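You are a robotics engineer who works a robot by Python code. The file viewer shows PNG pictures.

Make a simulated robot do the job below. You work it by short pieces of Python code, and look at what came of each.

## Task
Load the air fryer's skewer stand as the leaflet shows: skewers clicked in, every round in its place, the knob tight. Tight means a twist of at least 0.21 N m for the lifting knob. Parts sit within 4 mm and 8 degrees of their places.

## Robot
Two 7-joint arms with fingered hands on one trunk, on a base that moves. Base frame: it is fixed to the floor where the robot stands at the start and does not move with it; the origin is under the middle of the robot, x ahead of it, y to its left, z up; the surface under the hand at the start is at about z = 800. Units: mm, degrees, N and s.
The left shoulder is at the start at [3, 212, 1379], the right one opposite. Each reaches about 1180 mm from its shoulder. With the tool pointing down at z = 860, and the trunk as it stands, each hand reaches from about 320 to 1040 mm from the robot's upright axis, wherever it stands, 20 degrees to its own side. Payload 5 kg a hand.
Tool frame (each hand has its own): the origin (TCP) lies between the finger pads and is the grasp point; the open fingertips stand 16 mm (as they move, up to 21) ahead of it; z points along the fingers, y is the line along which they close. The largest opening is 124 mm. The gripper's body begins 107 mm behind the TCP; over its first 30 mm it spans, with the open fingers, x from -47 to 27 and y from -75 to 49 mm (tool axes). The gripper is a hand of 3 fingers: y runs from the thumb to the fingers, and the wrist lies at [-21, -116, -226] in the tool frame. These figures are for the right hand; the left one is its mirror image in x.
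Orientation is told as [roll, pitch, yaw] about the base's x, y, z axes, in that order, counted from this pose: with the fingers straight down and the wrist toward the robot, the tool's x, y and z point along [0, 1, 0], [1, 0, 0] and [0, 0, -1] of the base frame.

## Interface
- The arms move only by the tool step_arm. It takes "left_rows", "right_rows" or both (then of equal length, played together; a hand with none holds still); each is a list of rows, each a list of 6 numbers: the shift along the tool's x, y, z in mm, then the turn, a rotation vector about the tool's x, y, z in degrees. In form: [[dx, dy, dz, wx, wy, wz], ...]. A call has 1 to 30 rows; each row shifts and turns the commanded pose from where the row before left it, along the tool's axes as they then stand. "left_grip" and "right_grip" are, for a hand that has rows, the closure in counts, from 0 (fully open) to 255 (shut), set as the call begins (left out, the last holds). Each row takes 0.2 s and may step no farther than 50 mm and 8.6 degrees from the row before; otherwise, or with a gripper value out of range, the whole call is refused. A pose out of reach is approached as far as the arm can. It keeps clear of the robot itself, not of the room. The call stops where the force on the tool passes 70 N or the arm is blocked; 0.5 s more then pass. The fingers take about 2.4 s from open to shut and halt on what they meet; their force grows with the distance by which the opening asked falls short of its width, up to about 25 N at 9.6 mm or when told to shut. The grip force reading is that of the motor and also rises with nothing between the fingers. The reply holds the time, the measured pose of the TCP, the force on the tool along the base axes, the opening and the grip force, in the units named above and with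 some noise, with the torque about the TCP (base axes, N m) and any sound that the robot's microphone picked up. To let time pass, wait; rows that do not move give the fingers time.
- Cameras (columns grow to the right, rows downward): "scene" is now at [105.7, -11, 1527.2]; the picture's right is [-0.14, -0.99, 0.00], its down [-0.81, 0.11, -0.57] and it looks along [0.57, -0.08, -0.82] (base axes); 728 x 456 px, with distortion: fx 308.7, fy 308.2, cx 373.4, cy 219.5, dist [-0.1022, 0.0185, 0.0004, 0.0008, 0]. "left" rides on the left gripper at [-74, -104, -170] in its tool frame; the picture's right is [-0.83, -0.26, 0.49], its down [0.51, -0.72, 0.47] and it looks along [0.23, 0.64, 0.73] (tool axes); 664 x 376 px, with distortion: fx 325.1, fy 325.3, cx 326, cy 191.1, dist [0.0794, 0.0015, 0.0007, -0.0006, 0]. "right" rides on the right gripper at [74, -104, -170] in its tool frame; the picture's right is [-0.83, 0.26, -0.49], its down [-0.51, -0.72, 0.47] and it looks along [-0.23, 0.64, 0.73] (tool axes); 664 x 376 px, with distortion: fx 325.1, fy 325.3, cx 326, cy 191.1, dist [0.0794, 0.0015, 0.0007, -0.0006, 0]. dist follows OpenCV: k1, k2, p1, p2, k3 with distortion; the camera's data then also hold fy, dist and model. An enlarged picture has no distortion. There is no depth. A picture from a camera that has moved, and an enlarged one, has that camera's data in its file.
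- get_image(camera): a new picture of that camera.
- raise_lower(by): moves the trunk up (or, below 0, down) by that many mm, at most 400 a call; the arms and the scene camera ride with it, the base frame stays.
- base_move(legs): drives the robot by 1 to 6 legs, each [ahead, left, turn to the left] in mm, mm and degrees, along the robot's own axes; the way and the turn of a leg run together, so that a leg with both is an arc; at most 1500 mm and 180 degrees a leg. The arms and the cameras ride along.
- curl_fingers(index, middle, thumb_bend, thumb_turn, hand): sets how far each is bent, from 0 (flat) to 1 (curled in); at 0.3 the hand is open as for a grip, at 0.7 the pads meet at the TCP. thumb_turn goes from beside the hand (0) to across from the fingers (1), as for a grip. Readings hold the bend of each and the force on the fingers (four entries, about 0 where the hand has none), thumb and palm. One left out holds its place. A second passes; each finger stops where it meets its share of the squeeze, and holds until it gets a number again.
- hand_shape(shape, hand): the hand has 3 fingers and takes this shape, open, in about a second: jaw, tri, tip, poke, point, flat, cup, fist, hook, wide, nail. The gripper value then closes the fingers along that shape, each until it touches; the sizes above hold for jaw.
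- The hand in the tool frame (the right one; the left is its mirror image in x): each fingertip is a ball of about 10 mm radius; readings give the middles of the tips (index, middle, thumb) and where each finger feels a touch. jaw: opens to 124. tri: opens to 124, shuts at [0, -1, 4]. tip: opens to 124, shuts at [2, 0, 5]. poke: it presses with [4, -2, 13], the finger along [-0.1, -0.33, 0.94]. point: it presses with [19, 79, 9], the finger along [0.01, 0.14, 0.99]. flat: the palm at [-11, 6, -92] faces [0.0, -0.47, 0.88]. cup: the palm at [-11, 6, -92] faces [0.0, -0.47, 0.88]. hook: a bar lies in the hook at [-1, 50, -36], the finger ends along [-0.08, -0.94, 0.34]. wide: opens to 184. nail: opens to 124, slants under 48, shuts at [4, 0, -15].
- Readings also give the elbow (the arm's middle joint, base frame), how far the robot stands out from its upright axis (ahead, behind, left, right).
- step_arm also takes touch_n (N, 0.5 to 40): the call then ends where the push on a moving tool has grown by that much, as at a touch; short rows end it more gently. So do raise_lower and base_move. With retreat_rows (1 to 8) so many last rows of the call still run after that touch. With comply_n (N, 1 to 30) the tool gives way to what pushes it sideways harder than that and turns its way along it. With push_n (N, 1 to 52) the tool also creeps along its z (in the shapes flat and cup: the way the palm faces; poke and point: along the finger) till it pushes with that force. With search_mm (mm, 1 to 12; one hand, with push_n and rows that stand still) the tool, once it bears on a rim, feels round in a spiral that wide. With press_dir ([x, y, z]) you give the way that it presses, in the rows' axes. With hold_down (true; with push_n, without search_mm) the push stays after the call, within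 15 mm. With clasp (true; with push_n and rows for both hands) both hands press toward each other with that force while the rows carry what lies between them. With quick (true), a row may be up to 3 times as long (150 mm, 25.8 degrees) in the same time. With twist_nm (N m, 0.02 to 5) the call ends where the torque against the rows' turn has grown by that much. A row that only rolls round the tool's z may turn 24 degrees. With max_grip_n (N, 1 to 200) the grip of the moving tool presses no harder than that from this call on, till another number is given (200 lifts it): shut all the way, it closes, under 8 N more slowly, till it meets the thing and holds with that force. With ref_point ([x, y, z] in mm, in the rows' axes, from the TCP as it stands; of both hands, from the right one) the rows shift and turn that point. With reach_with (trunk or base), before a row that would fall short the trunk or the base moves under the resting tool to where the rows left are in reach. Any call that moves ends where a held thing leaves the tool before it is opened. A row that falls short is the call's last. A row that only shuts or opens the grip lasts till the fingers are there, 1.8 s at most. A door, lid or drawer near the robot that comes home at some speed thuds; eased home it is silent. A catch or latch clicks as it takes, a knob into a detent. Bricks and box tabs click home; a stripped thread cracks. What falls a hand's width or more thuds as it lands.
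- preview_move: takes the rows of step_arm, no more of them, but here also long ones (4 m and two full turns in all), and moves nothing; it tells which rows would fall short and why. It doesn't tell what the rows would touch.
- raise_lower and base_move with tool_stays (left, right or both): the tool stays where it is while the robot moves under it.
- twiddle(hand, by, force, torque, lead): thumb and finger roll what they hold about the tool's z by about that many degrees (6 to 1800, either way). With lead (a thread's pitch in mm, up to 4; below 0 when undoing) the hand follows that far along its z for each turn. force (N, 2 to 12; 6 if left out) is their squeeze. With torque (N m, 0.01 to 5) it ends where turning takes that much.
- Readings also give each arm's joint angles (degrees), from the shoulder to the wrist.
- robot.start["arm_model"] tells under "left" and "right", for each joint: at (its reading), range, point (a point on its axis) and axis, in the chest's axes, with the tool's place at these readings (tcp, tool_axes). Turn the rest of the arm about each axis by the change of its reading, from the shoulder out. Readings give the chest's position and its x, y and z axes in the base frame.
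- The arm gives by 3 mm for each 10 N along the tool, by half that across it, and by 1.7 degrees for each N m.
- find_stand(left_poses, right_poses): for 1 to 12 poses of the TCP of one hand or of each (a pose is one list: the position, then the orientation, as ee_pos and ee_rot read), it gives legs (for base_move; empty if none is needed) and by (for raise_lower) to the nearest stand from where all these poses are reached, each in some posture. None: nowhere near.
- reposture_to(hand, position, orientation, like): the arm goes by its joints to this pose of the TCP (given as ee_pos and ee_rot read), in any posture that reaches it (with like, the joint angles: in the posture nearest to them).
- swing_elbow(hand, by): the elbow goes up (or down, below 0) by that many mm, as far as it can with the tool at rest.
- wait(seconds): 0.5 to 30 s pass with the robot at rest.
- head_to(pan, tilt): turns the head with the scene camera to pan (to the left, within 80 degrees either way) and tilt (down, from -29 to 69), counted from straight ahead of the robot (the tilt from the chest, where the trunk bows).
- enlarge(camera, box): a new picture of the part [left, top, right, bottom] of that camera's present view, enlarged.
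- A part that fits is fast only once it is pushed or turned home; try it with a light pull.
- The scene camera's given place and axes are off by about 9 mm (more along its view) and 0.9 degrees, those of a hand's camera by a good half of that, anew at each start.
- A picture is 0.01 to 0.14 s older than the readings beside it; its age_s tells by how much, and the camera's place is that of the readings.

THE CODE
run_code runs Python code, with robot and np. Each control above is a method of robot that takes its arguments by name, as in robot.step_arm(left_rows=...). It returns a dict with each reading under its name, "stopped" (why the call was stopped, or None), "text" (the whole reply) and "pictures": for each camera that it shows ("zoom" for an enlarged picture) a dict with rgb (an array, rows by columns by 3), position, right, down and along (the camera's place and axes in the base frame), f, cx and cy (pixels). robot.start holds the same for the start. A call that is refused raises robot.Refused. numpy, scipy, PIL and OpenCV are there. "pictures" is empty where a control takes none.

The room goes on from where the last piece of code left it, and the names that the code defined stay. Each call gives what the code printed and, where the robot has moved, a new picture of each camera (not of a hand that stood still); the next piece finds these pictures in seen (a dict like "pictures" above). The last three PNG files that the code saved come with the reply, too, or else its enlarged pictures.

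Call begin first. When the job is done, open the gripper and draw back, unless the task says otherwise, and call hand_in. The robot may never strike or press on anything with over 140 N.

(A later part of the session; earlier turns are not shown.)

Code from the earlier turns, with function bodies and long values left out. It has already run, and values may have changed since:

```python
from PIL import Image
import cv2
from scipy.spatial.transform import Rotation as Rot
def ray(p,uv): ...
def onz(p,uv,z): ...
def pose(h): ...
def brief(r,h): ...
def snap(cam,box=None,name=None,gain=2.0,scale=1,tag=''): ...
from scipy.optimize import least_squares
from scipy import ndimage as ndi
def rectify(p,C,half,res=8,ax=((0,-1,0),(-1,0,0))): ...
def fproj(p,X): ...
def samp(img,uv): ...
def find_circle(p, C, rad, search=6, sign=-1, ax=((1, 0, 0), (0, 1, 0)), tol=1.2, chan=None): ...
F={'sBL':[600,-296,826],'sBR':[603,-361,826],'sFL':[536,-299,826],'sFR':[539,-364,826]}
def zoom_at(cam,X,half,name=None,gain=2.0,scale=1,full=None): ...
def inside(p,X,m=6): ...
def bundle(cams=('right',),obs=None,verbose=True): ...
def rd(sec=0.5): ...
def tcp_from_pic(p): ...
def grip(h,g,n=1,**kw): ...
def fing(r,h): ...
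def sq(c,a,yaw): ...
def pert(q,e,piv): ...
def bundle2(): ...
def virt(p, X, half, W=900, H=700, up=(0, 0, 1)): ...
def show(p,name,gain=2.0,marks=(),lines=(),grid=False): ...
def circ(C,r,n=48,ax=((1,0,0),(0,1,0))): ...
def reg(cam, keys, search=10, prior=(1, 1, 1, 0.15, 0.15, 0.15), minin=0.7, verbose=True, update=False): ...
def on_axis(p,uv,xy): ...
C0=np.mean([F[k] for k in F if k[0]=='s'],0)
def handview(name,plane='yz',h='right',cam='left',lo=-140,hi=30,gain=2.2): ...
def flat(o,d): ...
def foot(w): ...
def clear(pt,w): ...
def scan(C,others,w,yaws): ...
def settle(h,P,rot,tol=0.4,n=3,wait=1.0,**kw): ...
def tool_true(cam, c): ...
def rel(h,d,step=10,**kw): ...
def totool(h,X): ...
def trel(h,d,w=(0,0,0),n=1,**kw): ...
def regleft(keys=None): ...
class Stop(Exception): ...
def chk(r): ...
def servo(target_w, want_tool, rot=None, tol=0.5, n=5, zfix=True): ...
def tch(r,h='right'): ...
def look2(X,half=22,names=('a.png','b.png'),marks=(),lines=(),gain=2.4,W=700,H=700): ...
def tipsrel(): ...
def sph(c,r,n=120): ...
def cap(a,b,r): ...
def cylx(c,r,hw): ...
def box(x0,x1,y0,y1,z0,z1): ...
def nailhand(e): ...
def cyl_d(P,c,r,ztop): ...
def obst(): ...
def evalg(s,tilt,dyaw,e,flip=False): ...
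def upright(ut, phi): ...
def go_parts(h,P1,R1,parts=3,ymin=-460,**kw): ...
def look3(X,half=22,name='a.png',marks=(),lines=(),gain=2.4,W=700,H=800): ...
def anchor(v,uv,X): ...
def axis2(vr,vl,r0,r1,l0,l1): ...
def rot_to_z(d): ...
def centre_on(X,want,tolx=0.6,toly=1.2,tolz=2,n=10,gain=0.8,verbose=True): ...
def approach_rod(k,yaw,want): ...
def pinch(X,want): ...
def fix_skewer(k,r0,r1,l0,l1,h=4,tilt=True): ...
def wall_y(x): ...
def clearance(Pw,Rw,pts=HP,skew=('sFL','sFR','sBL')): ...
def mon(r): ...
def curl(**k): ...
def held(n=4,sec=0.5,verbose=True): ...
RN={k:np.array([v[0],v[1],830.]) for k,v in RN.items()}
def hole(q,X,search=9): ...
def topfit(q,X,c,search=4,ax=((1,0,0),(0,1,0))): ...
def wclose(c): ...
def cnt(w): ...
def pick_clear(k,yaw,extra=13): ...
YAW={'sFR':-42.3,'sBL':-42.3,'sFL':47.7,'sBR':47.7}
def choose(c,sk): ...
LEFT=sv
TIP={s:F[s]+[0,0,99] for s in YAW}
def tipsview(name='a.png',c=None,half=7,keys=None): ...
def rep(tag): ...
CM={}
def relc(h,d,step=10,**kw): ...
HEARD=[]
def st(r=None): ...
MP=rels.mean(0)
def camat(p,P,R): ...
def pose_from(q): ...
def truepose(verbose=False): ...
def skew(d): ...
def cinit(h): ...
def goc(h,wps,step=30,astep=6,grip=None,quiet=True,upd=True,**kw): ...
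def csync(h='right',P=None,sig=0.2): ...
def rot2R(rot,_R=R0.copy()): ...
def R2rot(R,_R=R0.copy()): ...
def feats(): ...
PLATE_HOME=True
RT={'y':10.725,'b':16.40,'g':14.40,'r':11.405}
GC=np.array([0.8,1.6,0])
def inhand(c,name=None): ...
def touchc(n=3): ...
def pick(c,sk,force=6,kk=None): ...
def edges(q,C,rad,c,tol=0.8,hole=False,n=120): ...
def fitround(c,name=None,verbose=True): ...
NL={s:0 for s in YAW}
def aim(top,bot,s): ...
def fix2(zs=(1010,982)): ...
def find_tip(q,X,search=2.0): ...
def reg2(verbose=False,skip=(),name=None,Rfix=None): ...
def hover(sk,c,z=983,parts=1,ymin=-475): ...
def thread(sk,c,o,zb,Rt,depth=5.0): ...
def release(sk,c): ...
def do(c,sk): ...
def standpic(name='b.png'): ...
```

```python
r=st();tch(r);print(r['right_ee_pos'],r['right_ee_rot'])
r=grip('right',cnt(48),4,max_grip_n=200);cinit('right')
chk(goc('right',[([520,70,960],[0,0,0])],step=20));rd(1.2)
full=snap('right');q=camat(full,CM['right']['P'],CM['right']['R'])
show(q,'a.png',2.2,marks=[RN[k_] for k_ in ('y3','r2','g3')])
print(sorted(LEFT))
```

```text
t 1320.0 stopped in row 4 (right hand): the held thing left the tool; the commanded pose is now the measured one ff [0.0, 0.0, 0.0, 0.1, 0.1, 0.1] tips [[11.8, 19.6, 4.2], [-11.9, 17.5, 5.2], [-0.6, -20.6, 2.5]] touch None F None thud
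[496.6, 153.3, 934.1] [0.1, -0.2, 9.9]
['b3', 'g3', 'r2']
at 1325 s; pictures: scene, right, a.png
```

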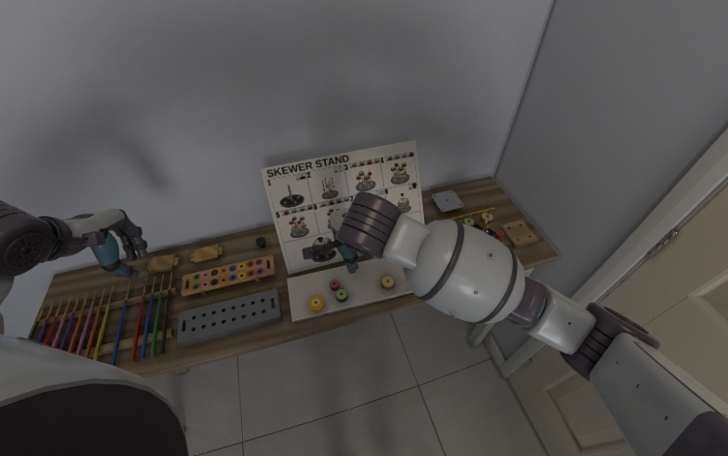

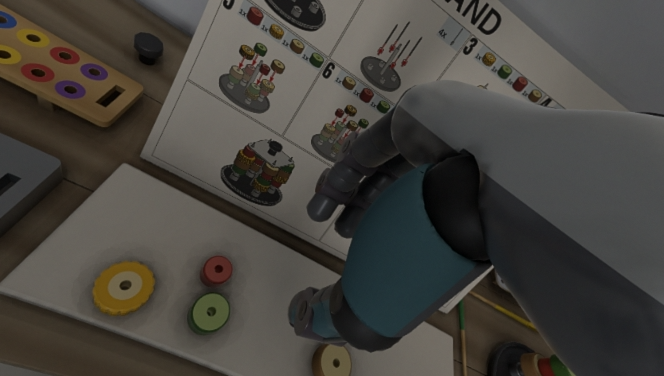

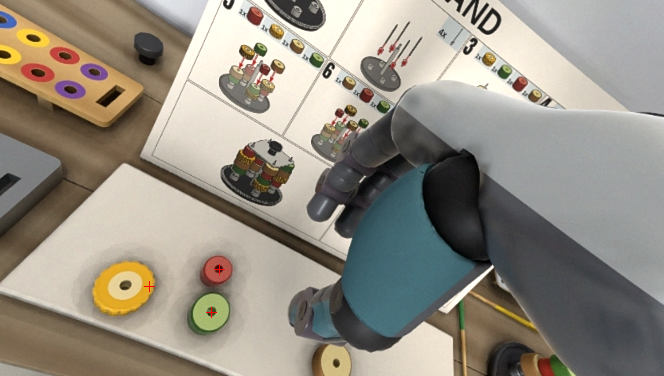

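```python
RN['y3']=onz(q,(125,285),829.7);print(RN['y3']);LEFT.add('y3')
def pick(c,sk,force=7,kk=None):
    k,yaw,m=kk or choose(c,sk);print('pick',k,yaw,round(m,1));R=rot2R([0,0,yaw]);P=RN[k]-R@GC;p0=CM['right']['P']
    extra=13 if m>5 else 9
    chk(goc('right',[([p0[0],p0[1],max(p0[2],965)],None),([P[0],P[1],965],R)],step=30,astep=7.5,grip=cnt(wclose(c)+extra),max_grip_n=200))
    chk(goc('right',[([P[0],P[1],862],R)],step=25));rd(0.8)
    q=camat(zoom_at('right',RN[k],25),CM['right']['P'],CM['right']['R']);C,rad,inl=topfit(q,RN[k],c)
    C=q['position']+(C-q['position'])*RT[c]/rad;print('   seen',(C-RN[k]).round(2),round(inl,2))
    if inl<0.45 or np.linalg.norm(C-RN[k])>4: raise Stop('round not seen where expected')
    P=C-R@GC
    chk(goc('right',[([P[0],P[1],845],R),([P[0],P[1],834],R)],step=6,touch_n=2.5))
    r=goc('right',[([P[0],P[1],C[2]-4],R)],step=1.0,touch_n=2.0)
    print('   touched',bool(r['stopped']),round(CM['right']['P'][2]-C[2],1),r.get('right_touch'))
    if CM['right']['P'][2]>C[2]+1.5: raise Stop('early touch')
    r=grip('right',255,7,max_grip_n=force);rd(0.5)
    chk(relc('right',[0,0,8],step=3));s=touchc(3);top,bot=fitround(c,'a.png')
    if s is None or top[2]>1.3 or np.linalg.norm((top-bot)[:2])>1.5: raise Stop('poor hold')
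    chk(relc('right',[0,0,50],step=12));LEFT.discard(k)
    return k
do('y','sBL');p=standpic()
```

```text
[491.59 170.35 829.7 ]
pick y3 -40 10.3
   seen [ 0.62 -1.09  0.31] 1.0
   touched True -0.9 [[17.8, 34.0, 16.0], None, None]
   touch centre [ 1.2   0.96 18.96] z [5.  4.1 3.9] ff [3.6 3.1 6.5]
   round top [ 2.18  1.92 -1.93] tilt deg [-1.2  0.3] bottom [ 1.84  2.   14.37] hole r 3.84 n 120 48 inl 0.95
   elbow [132.0, -466.4, 1300.7]
   touch centre [ 2.15  0.84 18.81] z [4.7 4.2 4. ] ff [3.6 2.7 6.2]
   round top [ 1.93  1.77 -2.02] tilt deg [-0.9 -0.3] bottom [ 1.68  1.67 14.28] hole r 3.85 n 120 38 inl 0.95
   reg ['sBL', 'pBL', 'pBR', 'pFL', 'pFR'] d [ 0.56 -0.23 -0.69] maxres 0.03
   reg ['sFL', 'pBL', 'pBR', 'pFL', 'pFR'] d [0.18 0.46 0.25] maxres 0.04
   creep [ 0.   -0.   -0.01] F [-0.44, -0.01, -0.28] []
at 1357 s; pictures: scene, right, a.png, b.png
```

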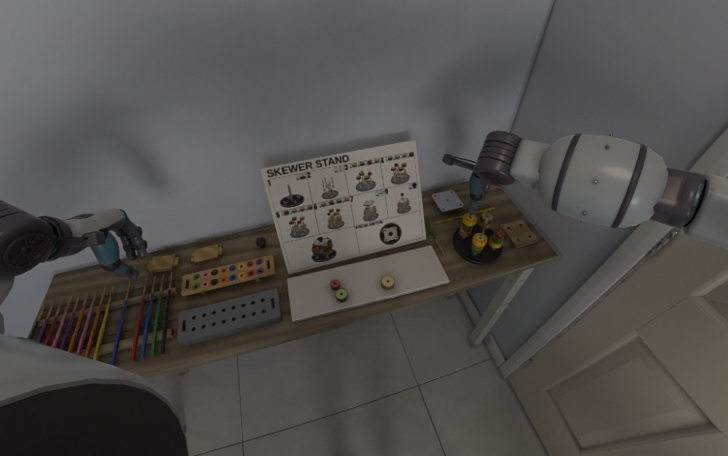

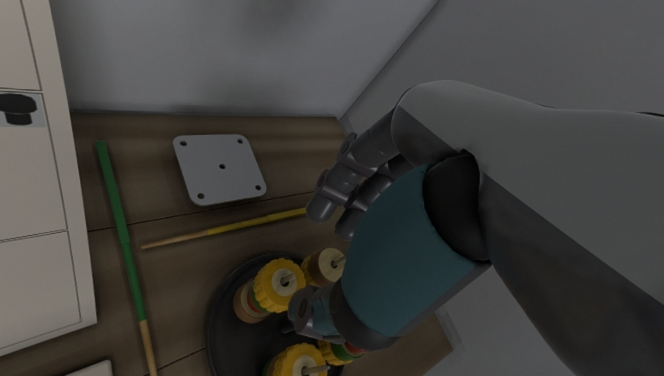

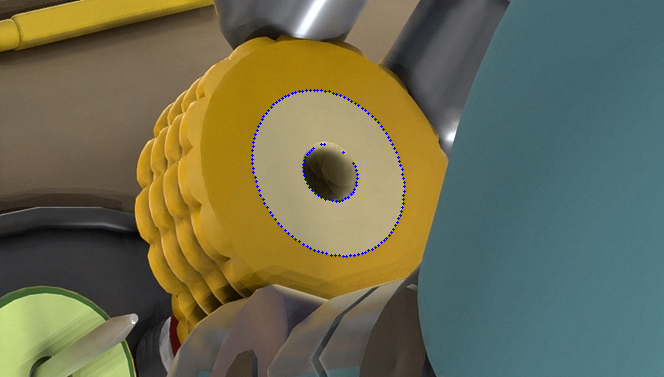

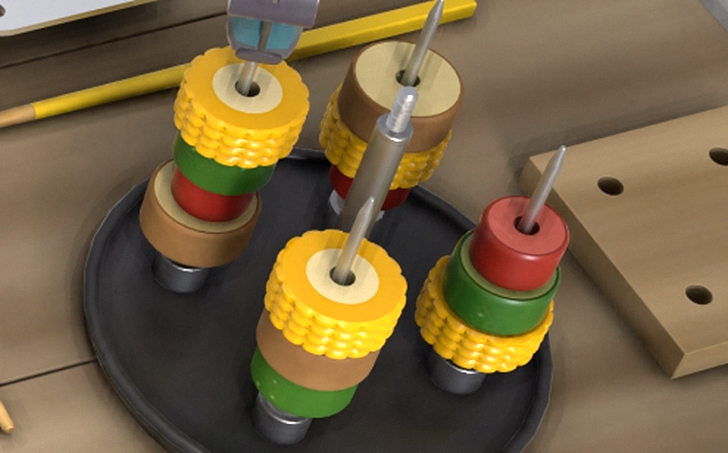

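```python
chk(relc('right',[0,0,30],step=15))
r=st(robot.swing_elbow(hand='right',by=-280));brief(r,'right');print(CM['right']['P'])
def lower_elbow(zmax=1060):
    e=st()['right_elbow']
    if e[2]>zmax:
        r=st(robot.swing_elbow(hand='right',by=float(1000-e[2])));print('   swung',r['right_elbow'],r['stopped']);cinit('right')
cinit('right')
do('b','sFR');p=standpic();print(st()['right_elbow'])
```

```text
t=1360.0 stop=None pos=[597.4, -296.0, 997.4] rot=[0.1, 0.3, -42.0] F=[-0.4, -0.7, -0.2] T=[0.0, 0.0, 0.01] w=42.7 ff=0.0 elbow=[101.0, -316.5, 1034.2]
[ 597.18 -296.37  997.79]
pick b3 -40 30
   seen [-0.04 -1.55 -0.4 ] 0.83
   touched True -0.1 [None, None, [5.6, -37.3, 17.4]]
   touch centre [-1.49  0.25 17.65] z [5.  4.7 4.2] ff [4.8 3.2 7.3]
   round top [ 0.35  0.5  -1.76] tilt deg [ 0.7 -0.4] bottom [ 0.55  0.37 14.54] hole r 3.85 n 69 33 inl 0.93
   elbow [30.3, -356.0, 1033.1]
   touch centre [-2.53  0.74 16.86] z [5.  4.  3.8] ff [2.6 4.7 6.7]
   round top [-2.12  0.68 -2.02] tilt deg [ 0.3 -1. ] bottom [-2.03  0.38 14.28] hole r 3.85 n 58 47 inl 0.94
   reg ['sFR', 'sBL', 'sFL', 'sBR', 'pBL', 'pBR', 'pFL', 'pFR'] d [0.34 0.17 0.58] maxres 0.07
   reg ['sBL', 'sFL', 'sBR', 'pBL', 'pBR', 'pFL', 'pFR', 'pC'] d [-0.18 -0.32  0.11] maxres 0.05
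   creep [-0.03 -0.09 -0.1 ] F [-0.11, 0.37, -0.11] []
[30.3, -347.7, 1022.7]
at 1391 s; pictures: scene, right, a.png, b.png
```

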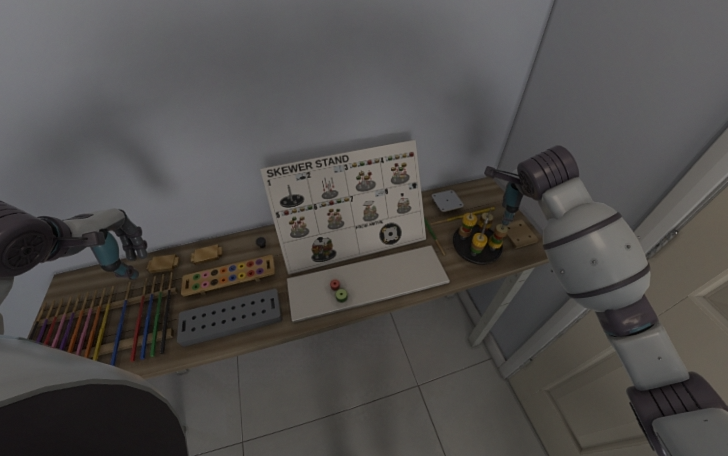

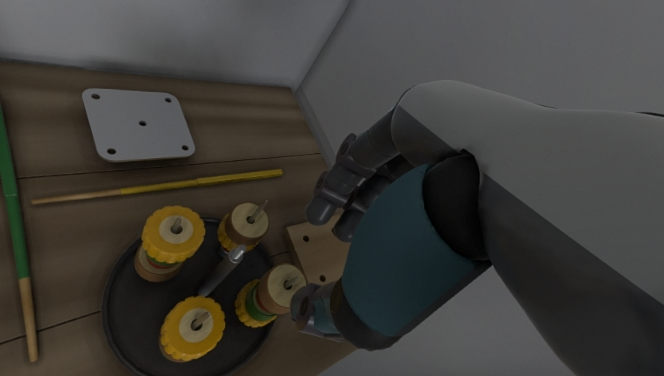

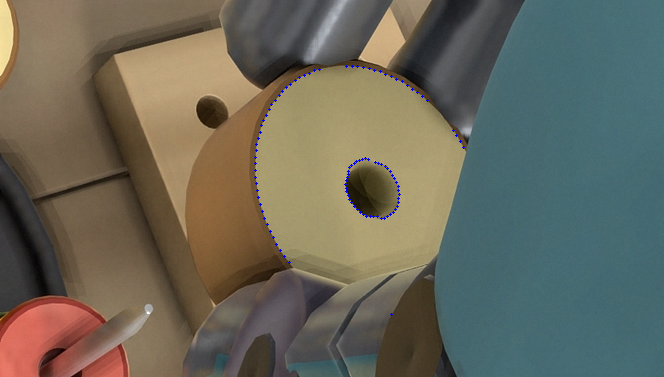

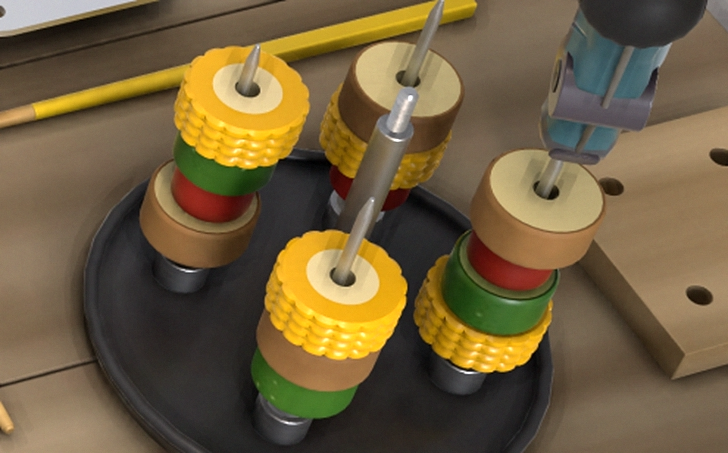

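```python
def do(c,sk):
    n0=len(HEARD);k=pick(c,sk)
    chk(goc('right',[([CM['right']['P'][0],CM['right']['P'][1],965],None),([520,-100,975],[0,0,0])],step=20,astep=6));print('   elbow',st()['right_elbow']);lower_elbow()
    top,bot,s,Rt,n=hover(sk,c,parts=2 if YAW[sk]>0 else 1)
    if s is None or np.linalg.norm(s[:2]-(top+bot)[:2]/2)>2.2 or np.linalg.norm((top-bot)[:2])>1.8: raise Stop('grip odd')
    o=aim(top,bot,s)+(bot-top)*[.3,.3,0]
    thread(sk,c,o,bot[2],Rt);release(sk,c)
    if HEARD[n0:]: raise Stop('sounds %s'%HEARD[n0:])
do('r','sFL');do('g','sBR');p=standpic();print(NL,HEARD)
```

```text
pick r2 -45 6.0
   seen [-0.28 -1.69  0.32] 0.74
   touched True -1.2 [None, None, [4.6, -31.0, 17.0]]
   touch centre [ 0.43  1.94 12.42] z [4.9 4.1 4.4] ff [3.7 2.6 5.7]
   round top [ 0.66  3.16 -0.49] tilt deg [-0.9 -2.1] bottom [ 0.41  2.57 15.81] hole r 3.86 n 83 48 inl 0.94
   elbow [54.0, -310.5, 1006.7]
   elbow [40.1, -415.7, 1104.7]
   touch centre [-0.95  2.12 12.39] z [5.1 4.8 4. ] ff [4.  3.  5.3]
   round top [0.04 3.05 0.07] tilt deg [ 0.8 -2.9] bottom [ 0.26  2.22 16.37] hole r 3.88 n 71 41 inl 0.99
   reg ['sFL'] d [0.97 0.03 0.25] maxres 0.01
   reg ['sFR'] d [-0.31  0.31 -0.15] maxres 0.0
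   creep [ 0.45 -0.55 -0.98] F [0.45, -0.21, -0.31] []
pick g3 45 30
   seen [-0.21  0.28 -0.47] 0.82
   touched True -0.4 [[17.6, 30.6, 16.3], None, None]
   touch centre [ 0.19  0.2  15.24] z [4.8 4.9 4.2] ff [3.9 2.1 6.1]
   round top [ 0.42  1.4  -0.74] tilt deg [-2.5 -2.8] bottom [-0.29  0.61 15.56] hole r 3.86 n 73 45 inl 0.97
   elbow [54.7, -310.0, 1004.6]
   elbow [106.4, -399.7, 1124.5]
   touch centre [-0.46  0.11 15.16] z [5.3 4.9 3.7] ff [4.5 2.  6.1]
   round top [ 0.    1.18 -0.29] tilt deg [-0.9 -2.4] bottom [-0.26  0.5  16.01] hole r 3.86 n 72 39 inl 0.96
   reg ['sFR', 'sBL', 'sFL', 'sBR'] d [ 0.52  1.07 -0.36] maxres 0.04
   reg ['sFR', 'sBL', 'sFL'] d [-0.29 -0.22  0.01] maxres 0.06
   creep [-0.01  0.03  0.06] F [0.25, -0.06, 0.0] []
{'sFR': 4, 'sBL': 4, 'sFL': 4, 'sBR': 4} [(937.5, 'snap'), (1095.7, 'pop'), (1098.6, 'snap'), (1320.0, 'thud')]
at 1461 s; pictures: scene, right, a.png, b.png
```

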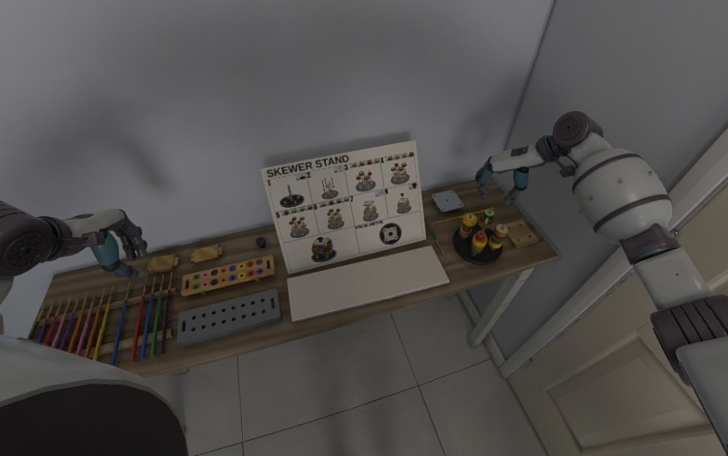

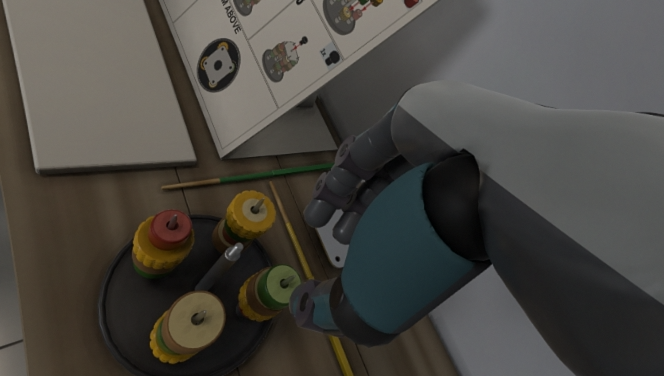

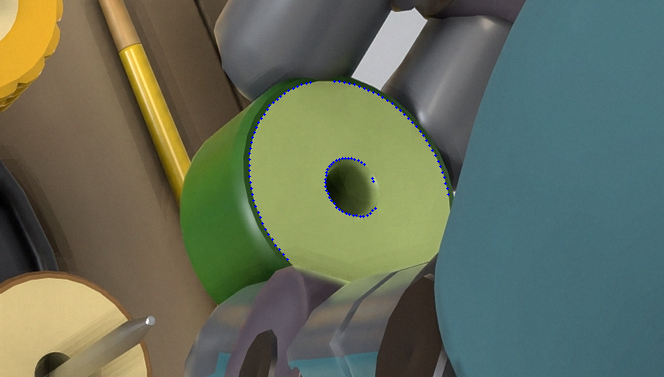

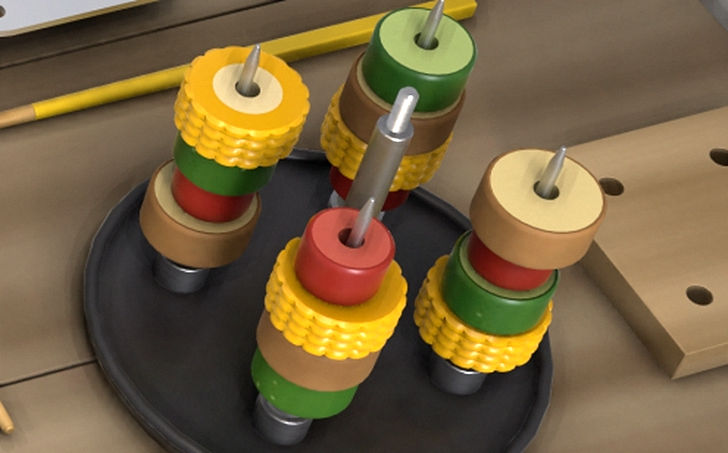

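```python
chk(goc('right',[([590,-370,990],[0,0,25]),([600,-400,975],[0,0,2.4])],step=20,astep=7));rd(1.2);print(st()['right_elbow'])
P,Rt,n=reg2();CM['right']['C'][:3,:3]+=np.eye(3)*0.6;csync(P=P)
for sk,c in (('sFL','r'),('sFR','b'),('sBL','y'),('sBR','g')):
    X=np.r_[F[sk][:2],902.];q=camat(zoom_at('right',X,24),P,Rt)
    try:
        C,rad,inl=topfit(q,X,c);C=q['position']+(C-q['position'])*RT[c]/rad;print(sk,(C-[X[0],X[1],0]).round(2),round(inl,2))
    except Exception as e: print(sk,e)
q=camat(zoom_at('right',F['pC'],70),P,Rt);v=virt(q,F['pC'],55,W=1000,H=800)
show(v,'a.png',2.0,marks=[F[k_] for k_ in F if k_[0]=='p'])
Image.fromarray(np.clip(rectify(q,F['pC'],60,res=8).astype(float)*2,0,255).astype(np.uint8)).save('b.png')
```

```text
[55.9, -401.0, 1093.1]
   reg ['sFR', 'sBL', 'sFL', 'sBR', 'pBL', 'pBR', 'pFL', 'pFR'] d [ 0.13 -0.79 -0.18] maxres 0.05
sFL [  1.29   0.94 903.33] 0.92
sFR [ -0.19  -0.66 903.3 ] 0.86
sBL [ -0.32  -0.76 903.22] 0.99
sBR [  0.57  -0.51 902.9 ] 1.0
at 1464 s; pictures: scene, right, a.png, b.png
```

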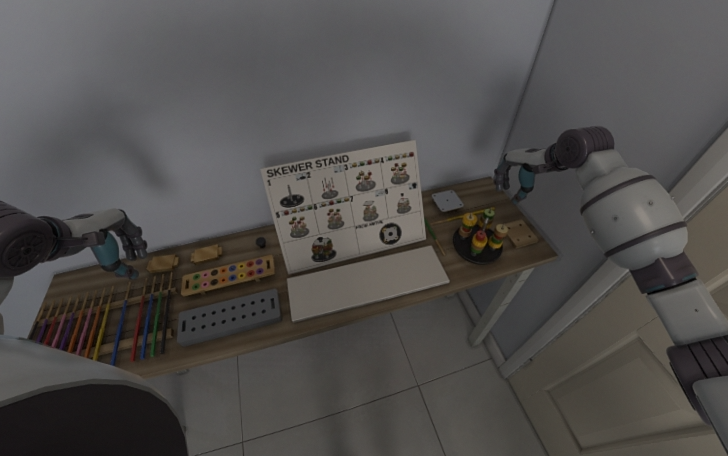

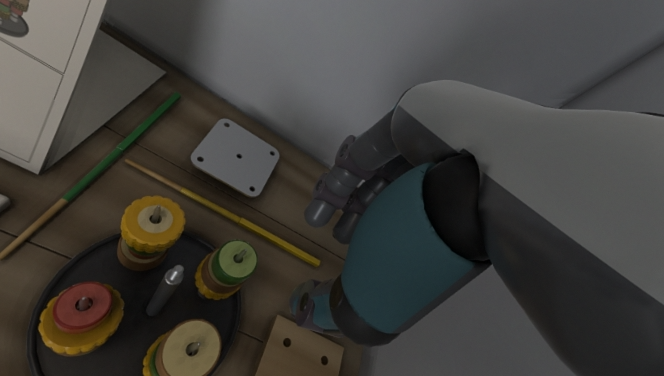

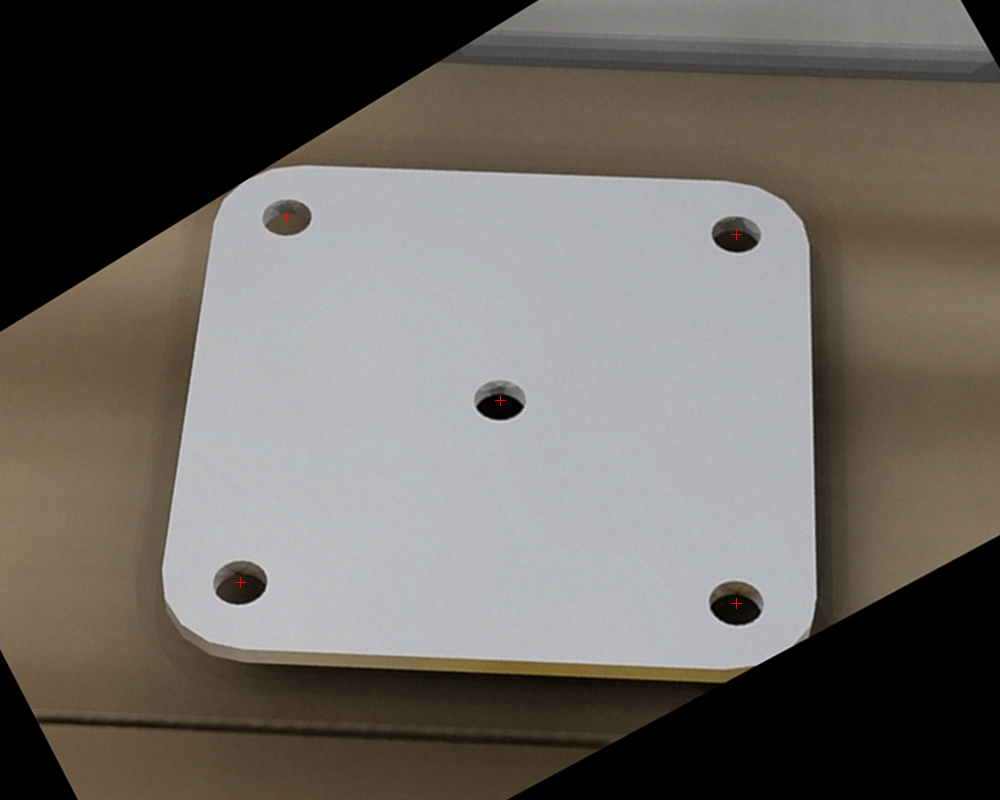

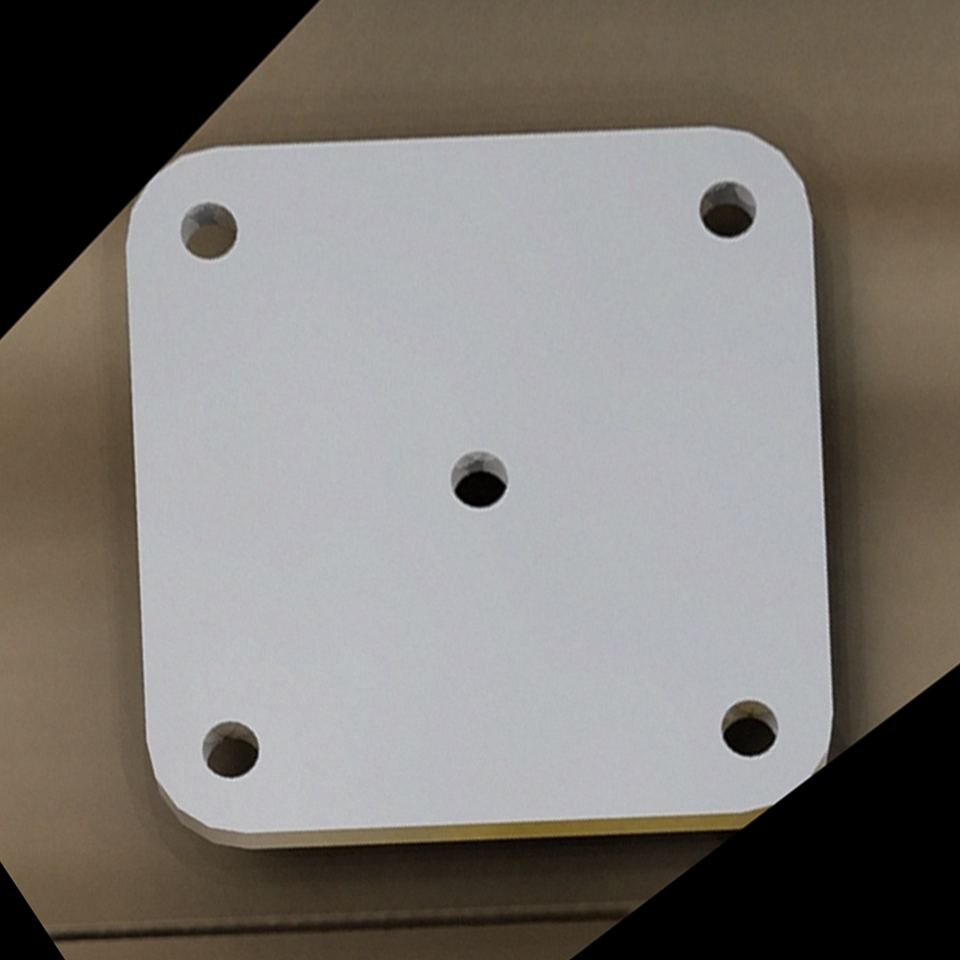

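```python
print('wall foot',onz(v,(500,66),805),onz(v,(900,78),805),onz(v,(500,32),805))
PW=86.0
r=grip('right',cnt(97),5);fing(r,'right')
Rp=rot2R([0,0,2.4]);Pp=F['pC']-Rp@np.array([-0.5,0,0])
chk(goc('right',[([690,-330,975],Rp),([Pp[0]-6,Pp[1],930],Rp)],step=20,touch_n=4));r=rd(1);brief(r,'right')
p=zoom_at('scene',np.array([Pp[0]+20,Pp[1],920]),110,name='a.png',gain=2.0,scale=2)
```

```text
wall foot [ 836.79 -302.73  805.  ] [ 839.94 -366.78  805.  ] [ 844.57 -302.01  805.  ]
  t 1465.9 tri w 99.3 ff 0.1 [0.1, 0.0, 0.1, 0.0, 0.0, 0.0] tips [[12.4, 57.2, 4.7], [-12.1, 57.4, 5.7], [0.1, -59.5, 3.8]] bend [0.39, 0.39, 0.38, 0.99] {'left_mean force': [-0.05, -0.08, 0.2], 'right_mean force': [-0.02, -0.05, 0.1], "right joints allow a turn about the tool's z of": [100.0, -160.0]}
t=1474.8 stop=None pos=[745.0, -310.0, 929.6] rot=[-0.1, -0.1, 2.5] F=[1.0, -0.3, -0.3] T=[-0.03, 0.0, -0.01] w=99.3 ff=0.0 elbow=[189.8, -319.5, 1101.4]
   extra {'left_mean force': [-0.1, 0.26, 0.04], 'right_mean force': [0.06, -0.12, 0.07]}
at 1475 s; pictures: scene, right, a.png
```

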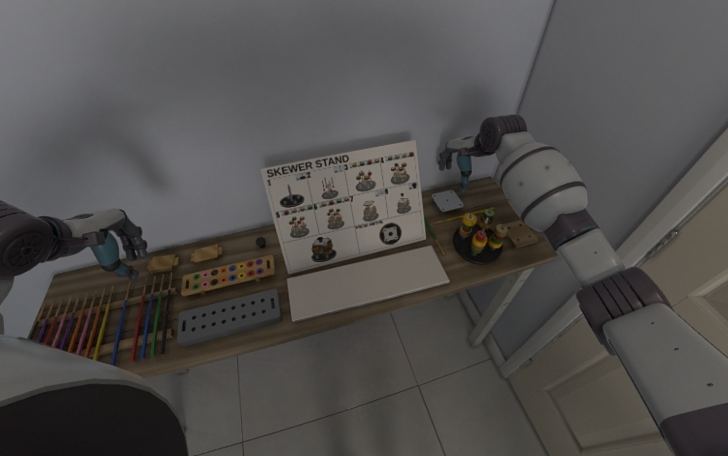

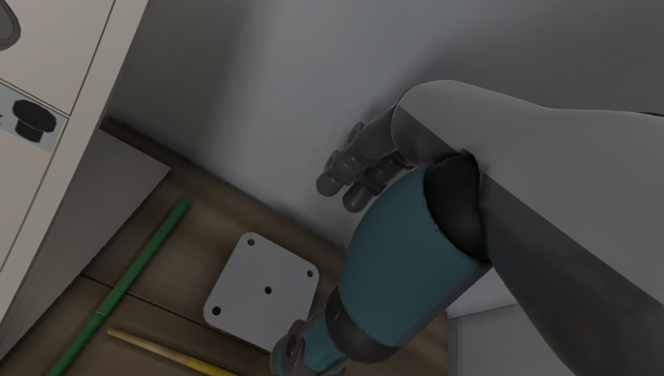

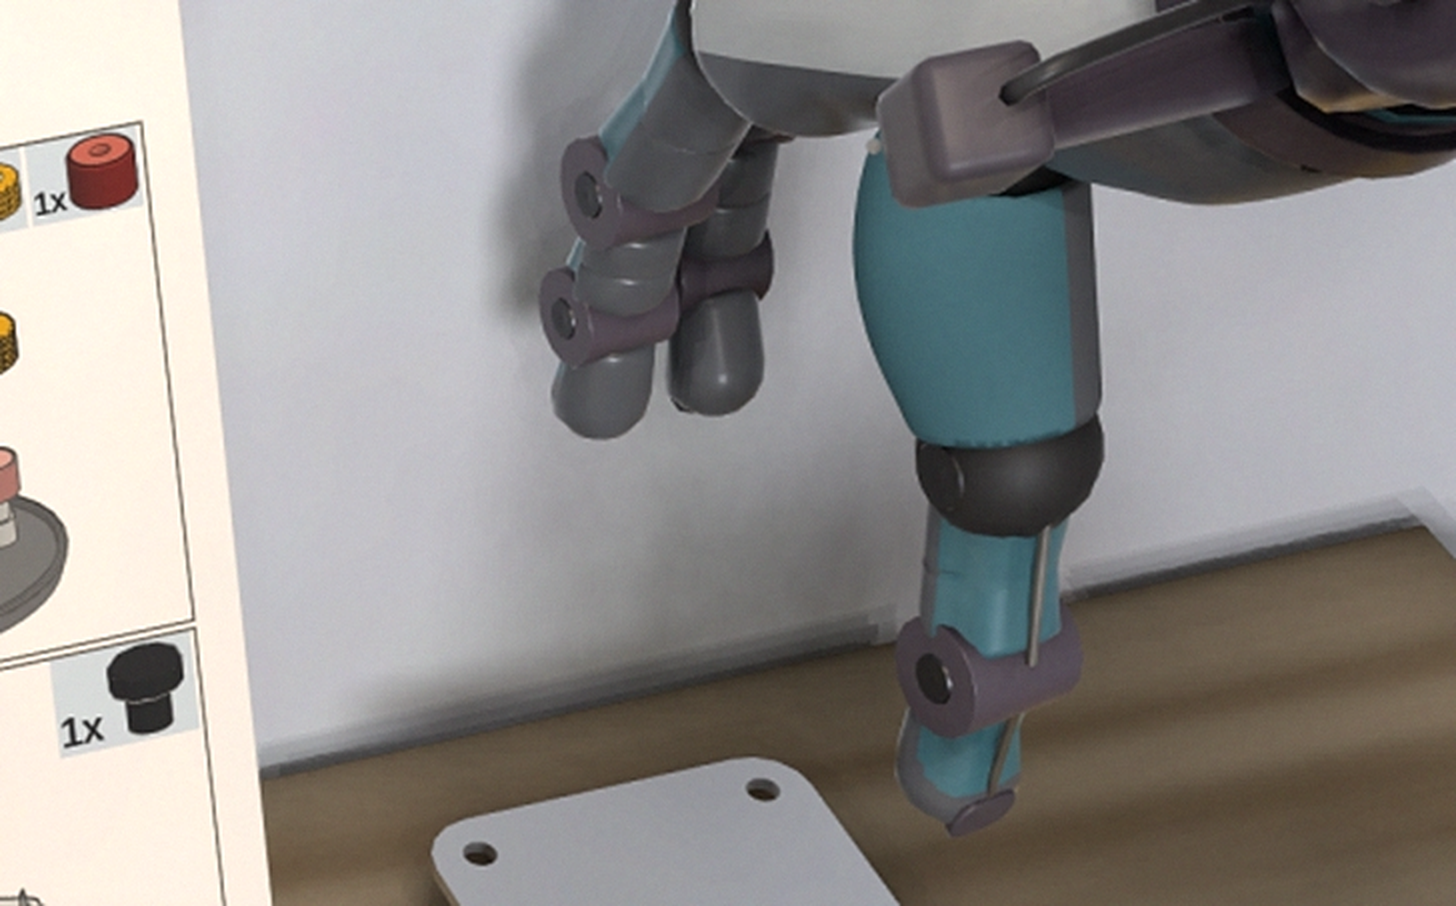

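```python
r=grip('right',cnt(92),4);fing(r,'right')
def feats():
    L=[(s,TIP[s],0.68,-1,1.5,0.35) for s in TIP] if USE_TIPS else []
    if PLATE_HOME: L+=[(k_,F[k_],3.55,1,2.5,1.0) for k_ in F if k_[0]=='p']
    return L
USE_TIPS=False
Pp=F['pC']-Rp@np.array([-0.2,0.3,0])
chk(goc('right',[([Pp[0]-3,Pp[1],870],Rp),([Pp[0],Pp[1],850],Rp)],step=10,touch_n=3));rd(1)
P,Rt,n=reg2();print(P,R2rot(Rt))
if n>=3: CM['right']['C'][:3,:3]+=np.eye(3)*0.5;csync(P=P)
r=goc('right',[([Pp[0],Pp[1],845],None),([Pp[0],Pp[1],827.6],None)],step=3,touch_n=2.5,quiet=False,upd=False);r=rd(1);tch(r)
P,Rt,n=reg2();print(P,R2rot(Rt))
p=zoom_at('right',F['pC'],70,name='a.png',gain=2.2,scale=2)
```

```text
t 1476.2 tri w 93.0 ff 0.1 [0.2, 0.0, 0.0, 0.0, 0.0, 0.1] tips [[12.0, 55.9, 3.9], [-11.1, 56.8, 5.4], [-0.1, -57.3, 4.3]] bend [0.4, 0.4, 0.39, 0.99] {'left_mean force': [-0.14, 0.06, -0.09], 'right_mean force': [-0.12, -0.22, 0.03], "right joints allow a turn about the tool's z of": [120.0, -60.0]}
   reg ['pBL', 'pFL'] d [-0.21  0.44  0.15] maxres 0.01
[ 751.18 -309.72  850.22] [-0.11 -0.19  2.47]
t=1482.8 stop=None pos=[751.6, -309.1, 827.1] rot=[-0.1, -0.1, 2.5] F=[0.4, 0.2, 0.2] T=[-0.01, 0.05, -0.04] w=93.0 ff=0.1 elbow=[195.9, -290.1, 1080.3]
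   extra {"right joints allow a turn about the tool's z of": [110.0, -40.0]}
  t 1483.8 None ff [0.0, 0.1, 0.1, 0.0, 0.0, 0.0] tips [[12.0, 55.9, 3.9], [-11.1, 56.8, 5.4], [-0.1, -57.3, 4.3]] touch None F [-0.04, 0.29, 0.21] 
   reg ['pBL'] d [ 0.03  0.59 -0.05] maxres 0.0
[ 751.28 -309.79  827.55] [-0.19 -0.21  2.43]
at 1484 s; pictures: scene, right, a.png
```

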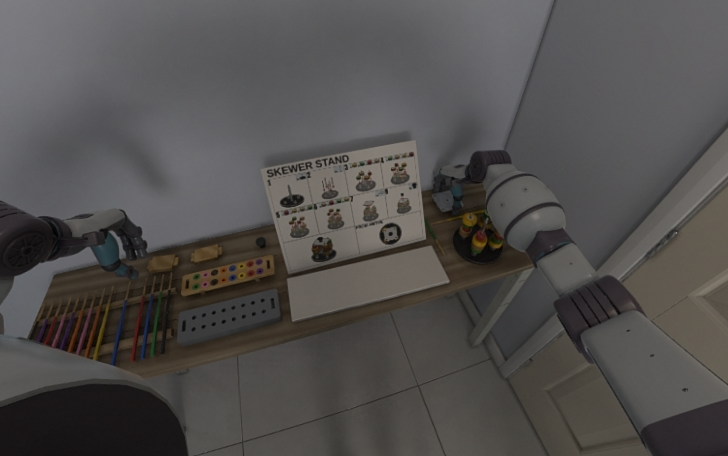

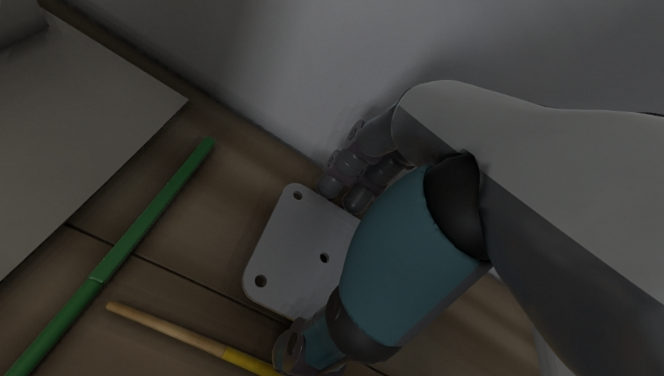

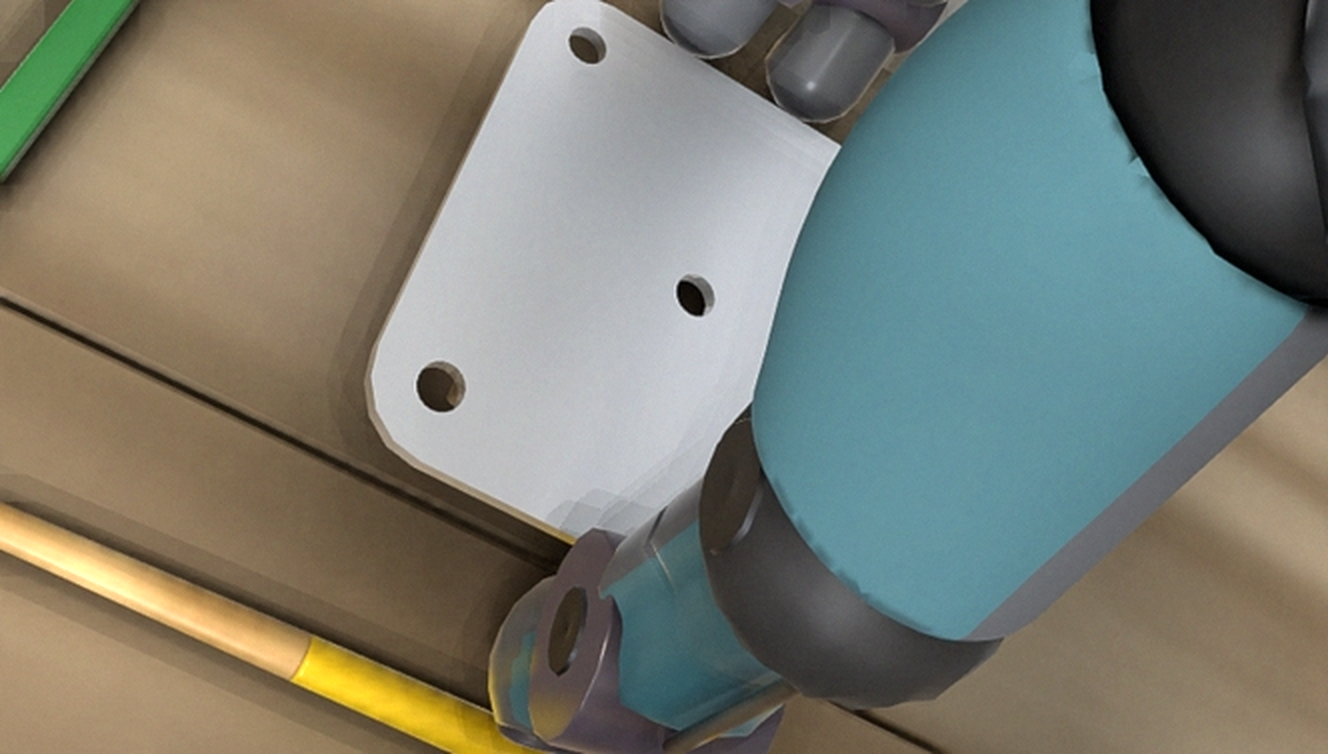

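```python
r=grip('right',255,6,max_grip_n=7);tch(r);r=rd(0.5);tch(r)
r=grip('right',255,4,max_grip_n=14);tch(r);r=rd(0.5);tch(r)
r=chk(relc('right',[0,0,6],step=1.5));
for i in range(3): r=rd(1.0);tch(r)
p=zoom_at('right',F['pC'],70,name='a.png',gain=2.2,scale=2)
```

```text
t 1485.6 None ff [4.1, 2.8, 0.0, 0.0, 6.8, 0.0] tips [[11.8, 48.8, 5.3], [-12.0, 49.2, 5.2], [0.3, -52.6, 3.6]] touch [[11.1, 41.1, 5.0], [-12.4, 41.4, 5.3], [-0.2, -45.0, 4.3]] F [-0.02, 0.17, 0.47] 
  t 1486.2 None ff [4.2, 2.8, 0.1, 0.0, 6.8, 0.0] tips [[11.8, 48.8, 5.3], [-12.0, 49.2, 5.2], [0.3, -52.6, 3.6]] touch [[11.7, 40.7, 4.8], [-11.7, 42.4, 4.6], [-0.4, -45.1, 4.7]] F [0.29, 0.09, 1.45] 
  t 1487.0 None ff [7.2, 5.3, 0.1, 0.0, 12.4, 0.0] tips [[13.1, 48.6, 4.9], [-12.8, 49.1, 5.1], [0.3, -52.6, 3.6]] touch [[12.8, 41.1, 5.2], [-13.1, 42.3, 5.0], [-0.2, -45.3, 4.9]] F [0.15, 0.39, 1.56] 
  t 1487.5 None ff [7.1, 5.4, 0.1, 0.0, 12.4, 0.1] tips [[13.1, 48.6, 4.9], [-12.8, 49.1, 5.1], [0.3, -52.6, 3.6]] touch [[12.7, 41.5, 4.7], [-12.5, 41.1, 4.8], [1.0, -45.2, 4.8]] F [0.24, -0.05, 1.33] 
  t 1489.6 None ff [6.2, 5.1, 0.0, 0.0, 13.6, 0.0] tips [[11.4, 43.8, 4.7], [-13.3, 43.6, 3.8], [0.9, -46.1, 4.5]] touch [[12.1, 34.7, 6.7], [-13.0, 36.3, 5.2], [-6.7, -49.0, 14.7]] F [-0.41, -0.01, -0.47] 
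  t 1490.6 None ff [6.3, 5.1, 0.0, 0.1, 13.6, 0.0] tips [[11.4, 43.8, 4.7], [-13.3, 43.6, 3.8], [0.9, -46.1, 4.5]] touch [[11.2, 34.9, 6.4], [-13.3, 36.8, 4.9], [-6.9, -49.0, 14.2]] F [-0.09, 0.08, -0.57] 
  t 1491.6 None ff [6.3, 5.0, 0.0, 0.1, 13.7, 0.0] tips [[11.4, 43.8, 4.7], [-13.3, 43.6, 3.8], [0.9, -46.1, 4.5]] touch [[11.7, 34.8, 6.3], [-13.0, 36.1, 4.8], [-7.1, -49.5, 14.3]] F [0.03, 0.0, -0.15]
at 1492 s; pictures: scene, right, a.png
```

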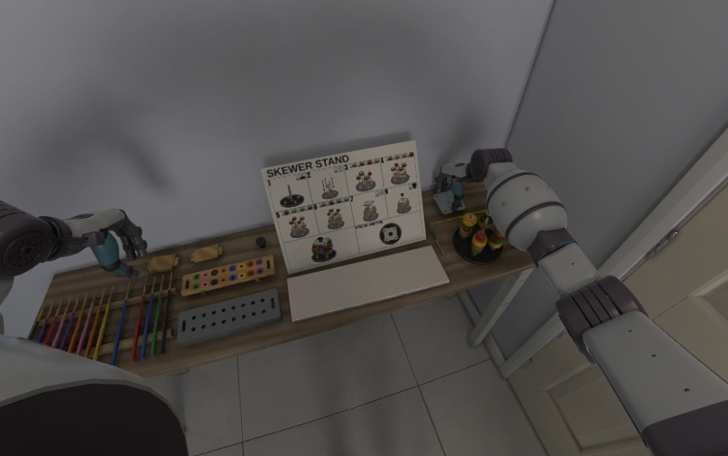

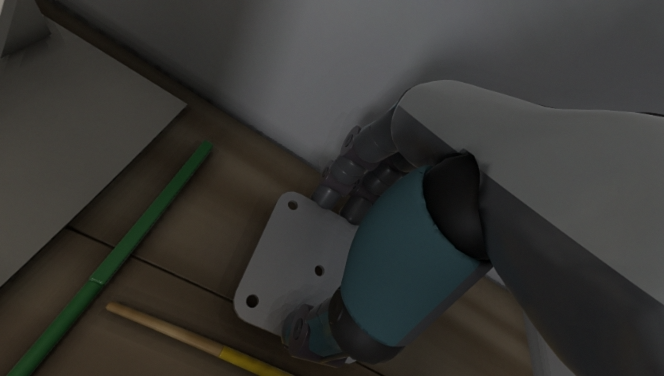

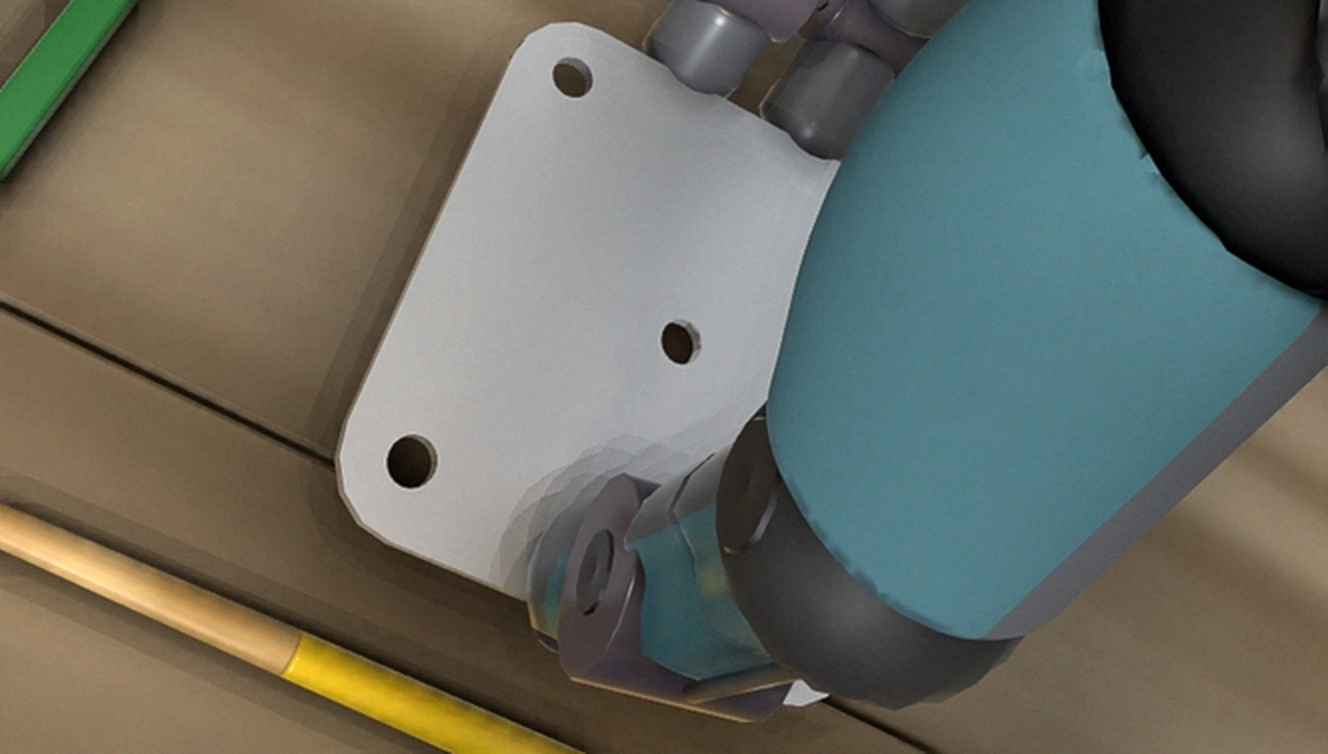

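```python
HL={'BL':np.array([32.46,32.46,0]),'FL':np.array([32.46,-32.46,0]),'C':np.zeros(3),'BR':np.array([-32.46,32.46,0]),'FR':np.array([-32.46,-32.46,0])}
def hole_edges(q,C,ax,tol=0.7,n=60):
    g=ndi.gaussian_filter(q['rgb'].astype(float).mean(2),0.8)
    th=np.linspace(0,2*np.pi,n,endpoint=False);D=np.cos(th)[:,None]*ax[0]+np.sin(th)[:,None]*ax[1];rs=np.arange(3.55-tol,3.55+tol+.001,0.03)
    I=samp(g,fproj(q,(C+D[:,None,:]*rs[None,:,None]).reshape(-1,3))).reshape(n,-1);G=ndi.gaussian_filter1d(I,4,axis=1,order=1,mode='nearest')
    kk=G.argmax(1);w=G.max(1);ok=(w>0.15*np.median(w))&(kk>1)&(kk<len(rs)-2);return fproj(q,(C+D*rs[kk][:,None])[ok])
def fitplate(c0,R0_=np.eye(3),keys=('BL','FL','C'),search=4,name=None):
    # plate top-face pose in the tool frame
    P,R=pose('right');full=snap('right');Q={k_:camat(zoom_at('right',P+R@(c0+R0_@HL[k_]),9+search,full=full),np.zeros(3),np.eye(3)) for k_ in keys}
    c,Rr=np.array(c0,float),R0_
    for it in range(2):
        RY={};ims=[]
        for k_,q in Q.items():
            ax=(Rr[:,0],Rr[:,1]);C=c+Rr@HL[k_]
            if it==0: C,rad,inl=find_circle(q,C,3.55,search=search,sign=1,ax=ax,tol=0.8)
            U=hole_edges(q,C,ax,tol=0.7 if it==0 else 0.4);RY[k_]=np.array([ray(q,u)[1] for u in U])
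            a=show(q,None,2.2)
            for u in U: cv2.circle(a,(int(round(u[0])),int(round(u[1]))),1,(0,0,255),-1)
            ims.append(cv2.resize(a,(int(a.shape[1]*376/a.shape[0]),376)))
        def res(x):
            Rx=Rot.from_rotvec(x[3:]).as_matrix();n=Rx[:,2];out=[]
            for k_,d in RY.items():
                Pn=MP+d*(((x[:3]-MP)@n)/(d@n))[:,None];out.append((np.linalg.norm(Pn-x[:3]-Rx@HL[k_],axis=1)-3.55)/0.05)
            return np.concatenate(out)
        x=np.r_[c,Rot.from_matrix(Rr).as_rotvec()]
        x=least_squares(res,x,loss='soft_l1',f_scale=3,x_scale=[1,1,1,.02,.02,.02]).x
        s=least_squares(res,x,loss='cauchy',f_scale=1.5,x_scale=[1,1,1,.02,.02,.02]);c,Rr=s.x[:3],Rot.from_rotvec(s.x[3:]).as_matrix()
    if name: Image.fromarray(np.hstack(ims)).save(name)
    print('   plate in tool',c.round(2),'rot',np.degrees(s.x[3:]).round(2),'inl',round(float((np.abs(s.fun)<2.5).mean()),2),{k_:len(v_) for k_,v_ in RY.items()})
    return c,Rr
pc,pR=fitplate(np.array([0,-7,9.]),Rot.from_rotvec([np.radians(-6),0,0]).as_matrix(),name='a.png')
P,R=CM['right']['P'],CM['right']['R'];print('world centre',P+R@pc,'front',P+R@(pc+pR@[0,-43,0]),'back',P+R@(pc+pR@[0,43,0]))
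p=zoom_at('scene',F['pC'],70,name='b.png',gain=2.2,scale=2)
```

```text
plate in tool [-1.66 -7.17  6.46] rot [-7.3  -0.61 -2.08] inl 0.96 {'BL': 44, 'FL': 60, 'C': 30}
world centre [ 744.03 -312.36  827.05] front [ 701.51 -315.73  821.6 ] back [ 786.55 -308.98  832.51]
at 1492 s; pictures: a.png, b.png
```

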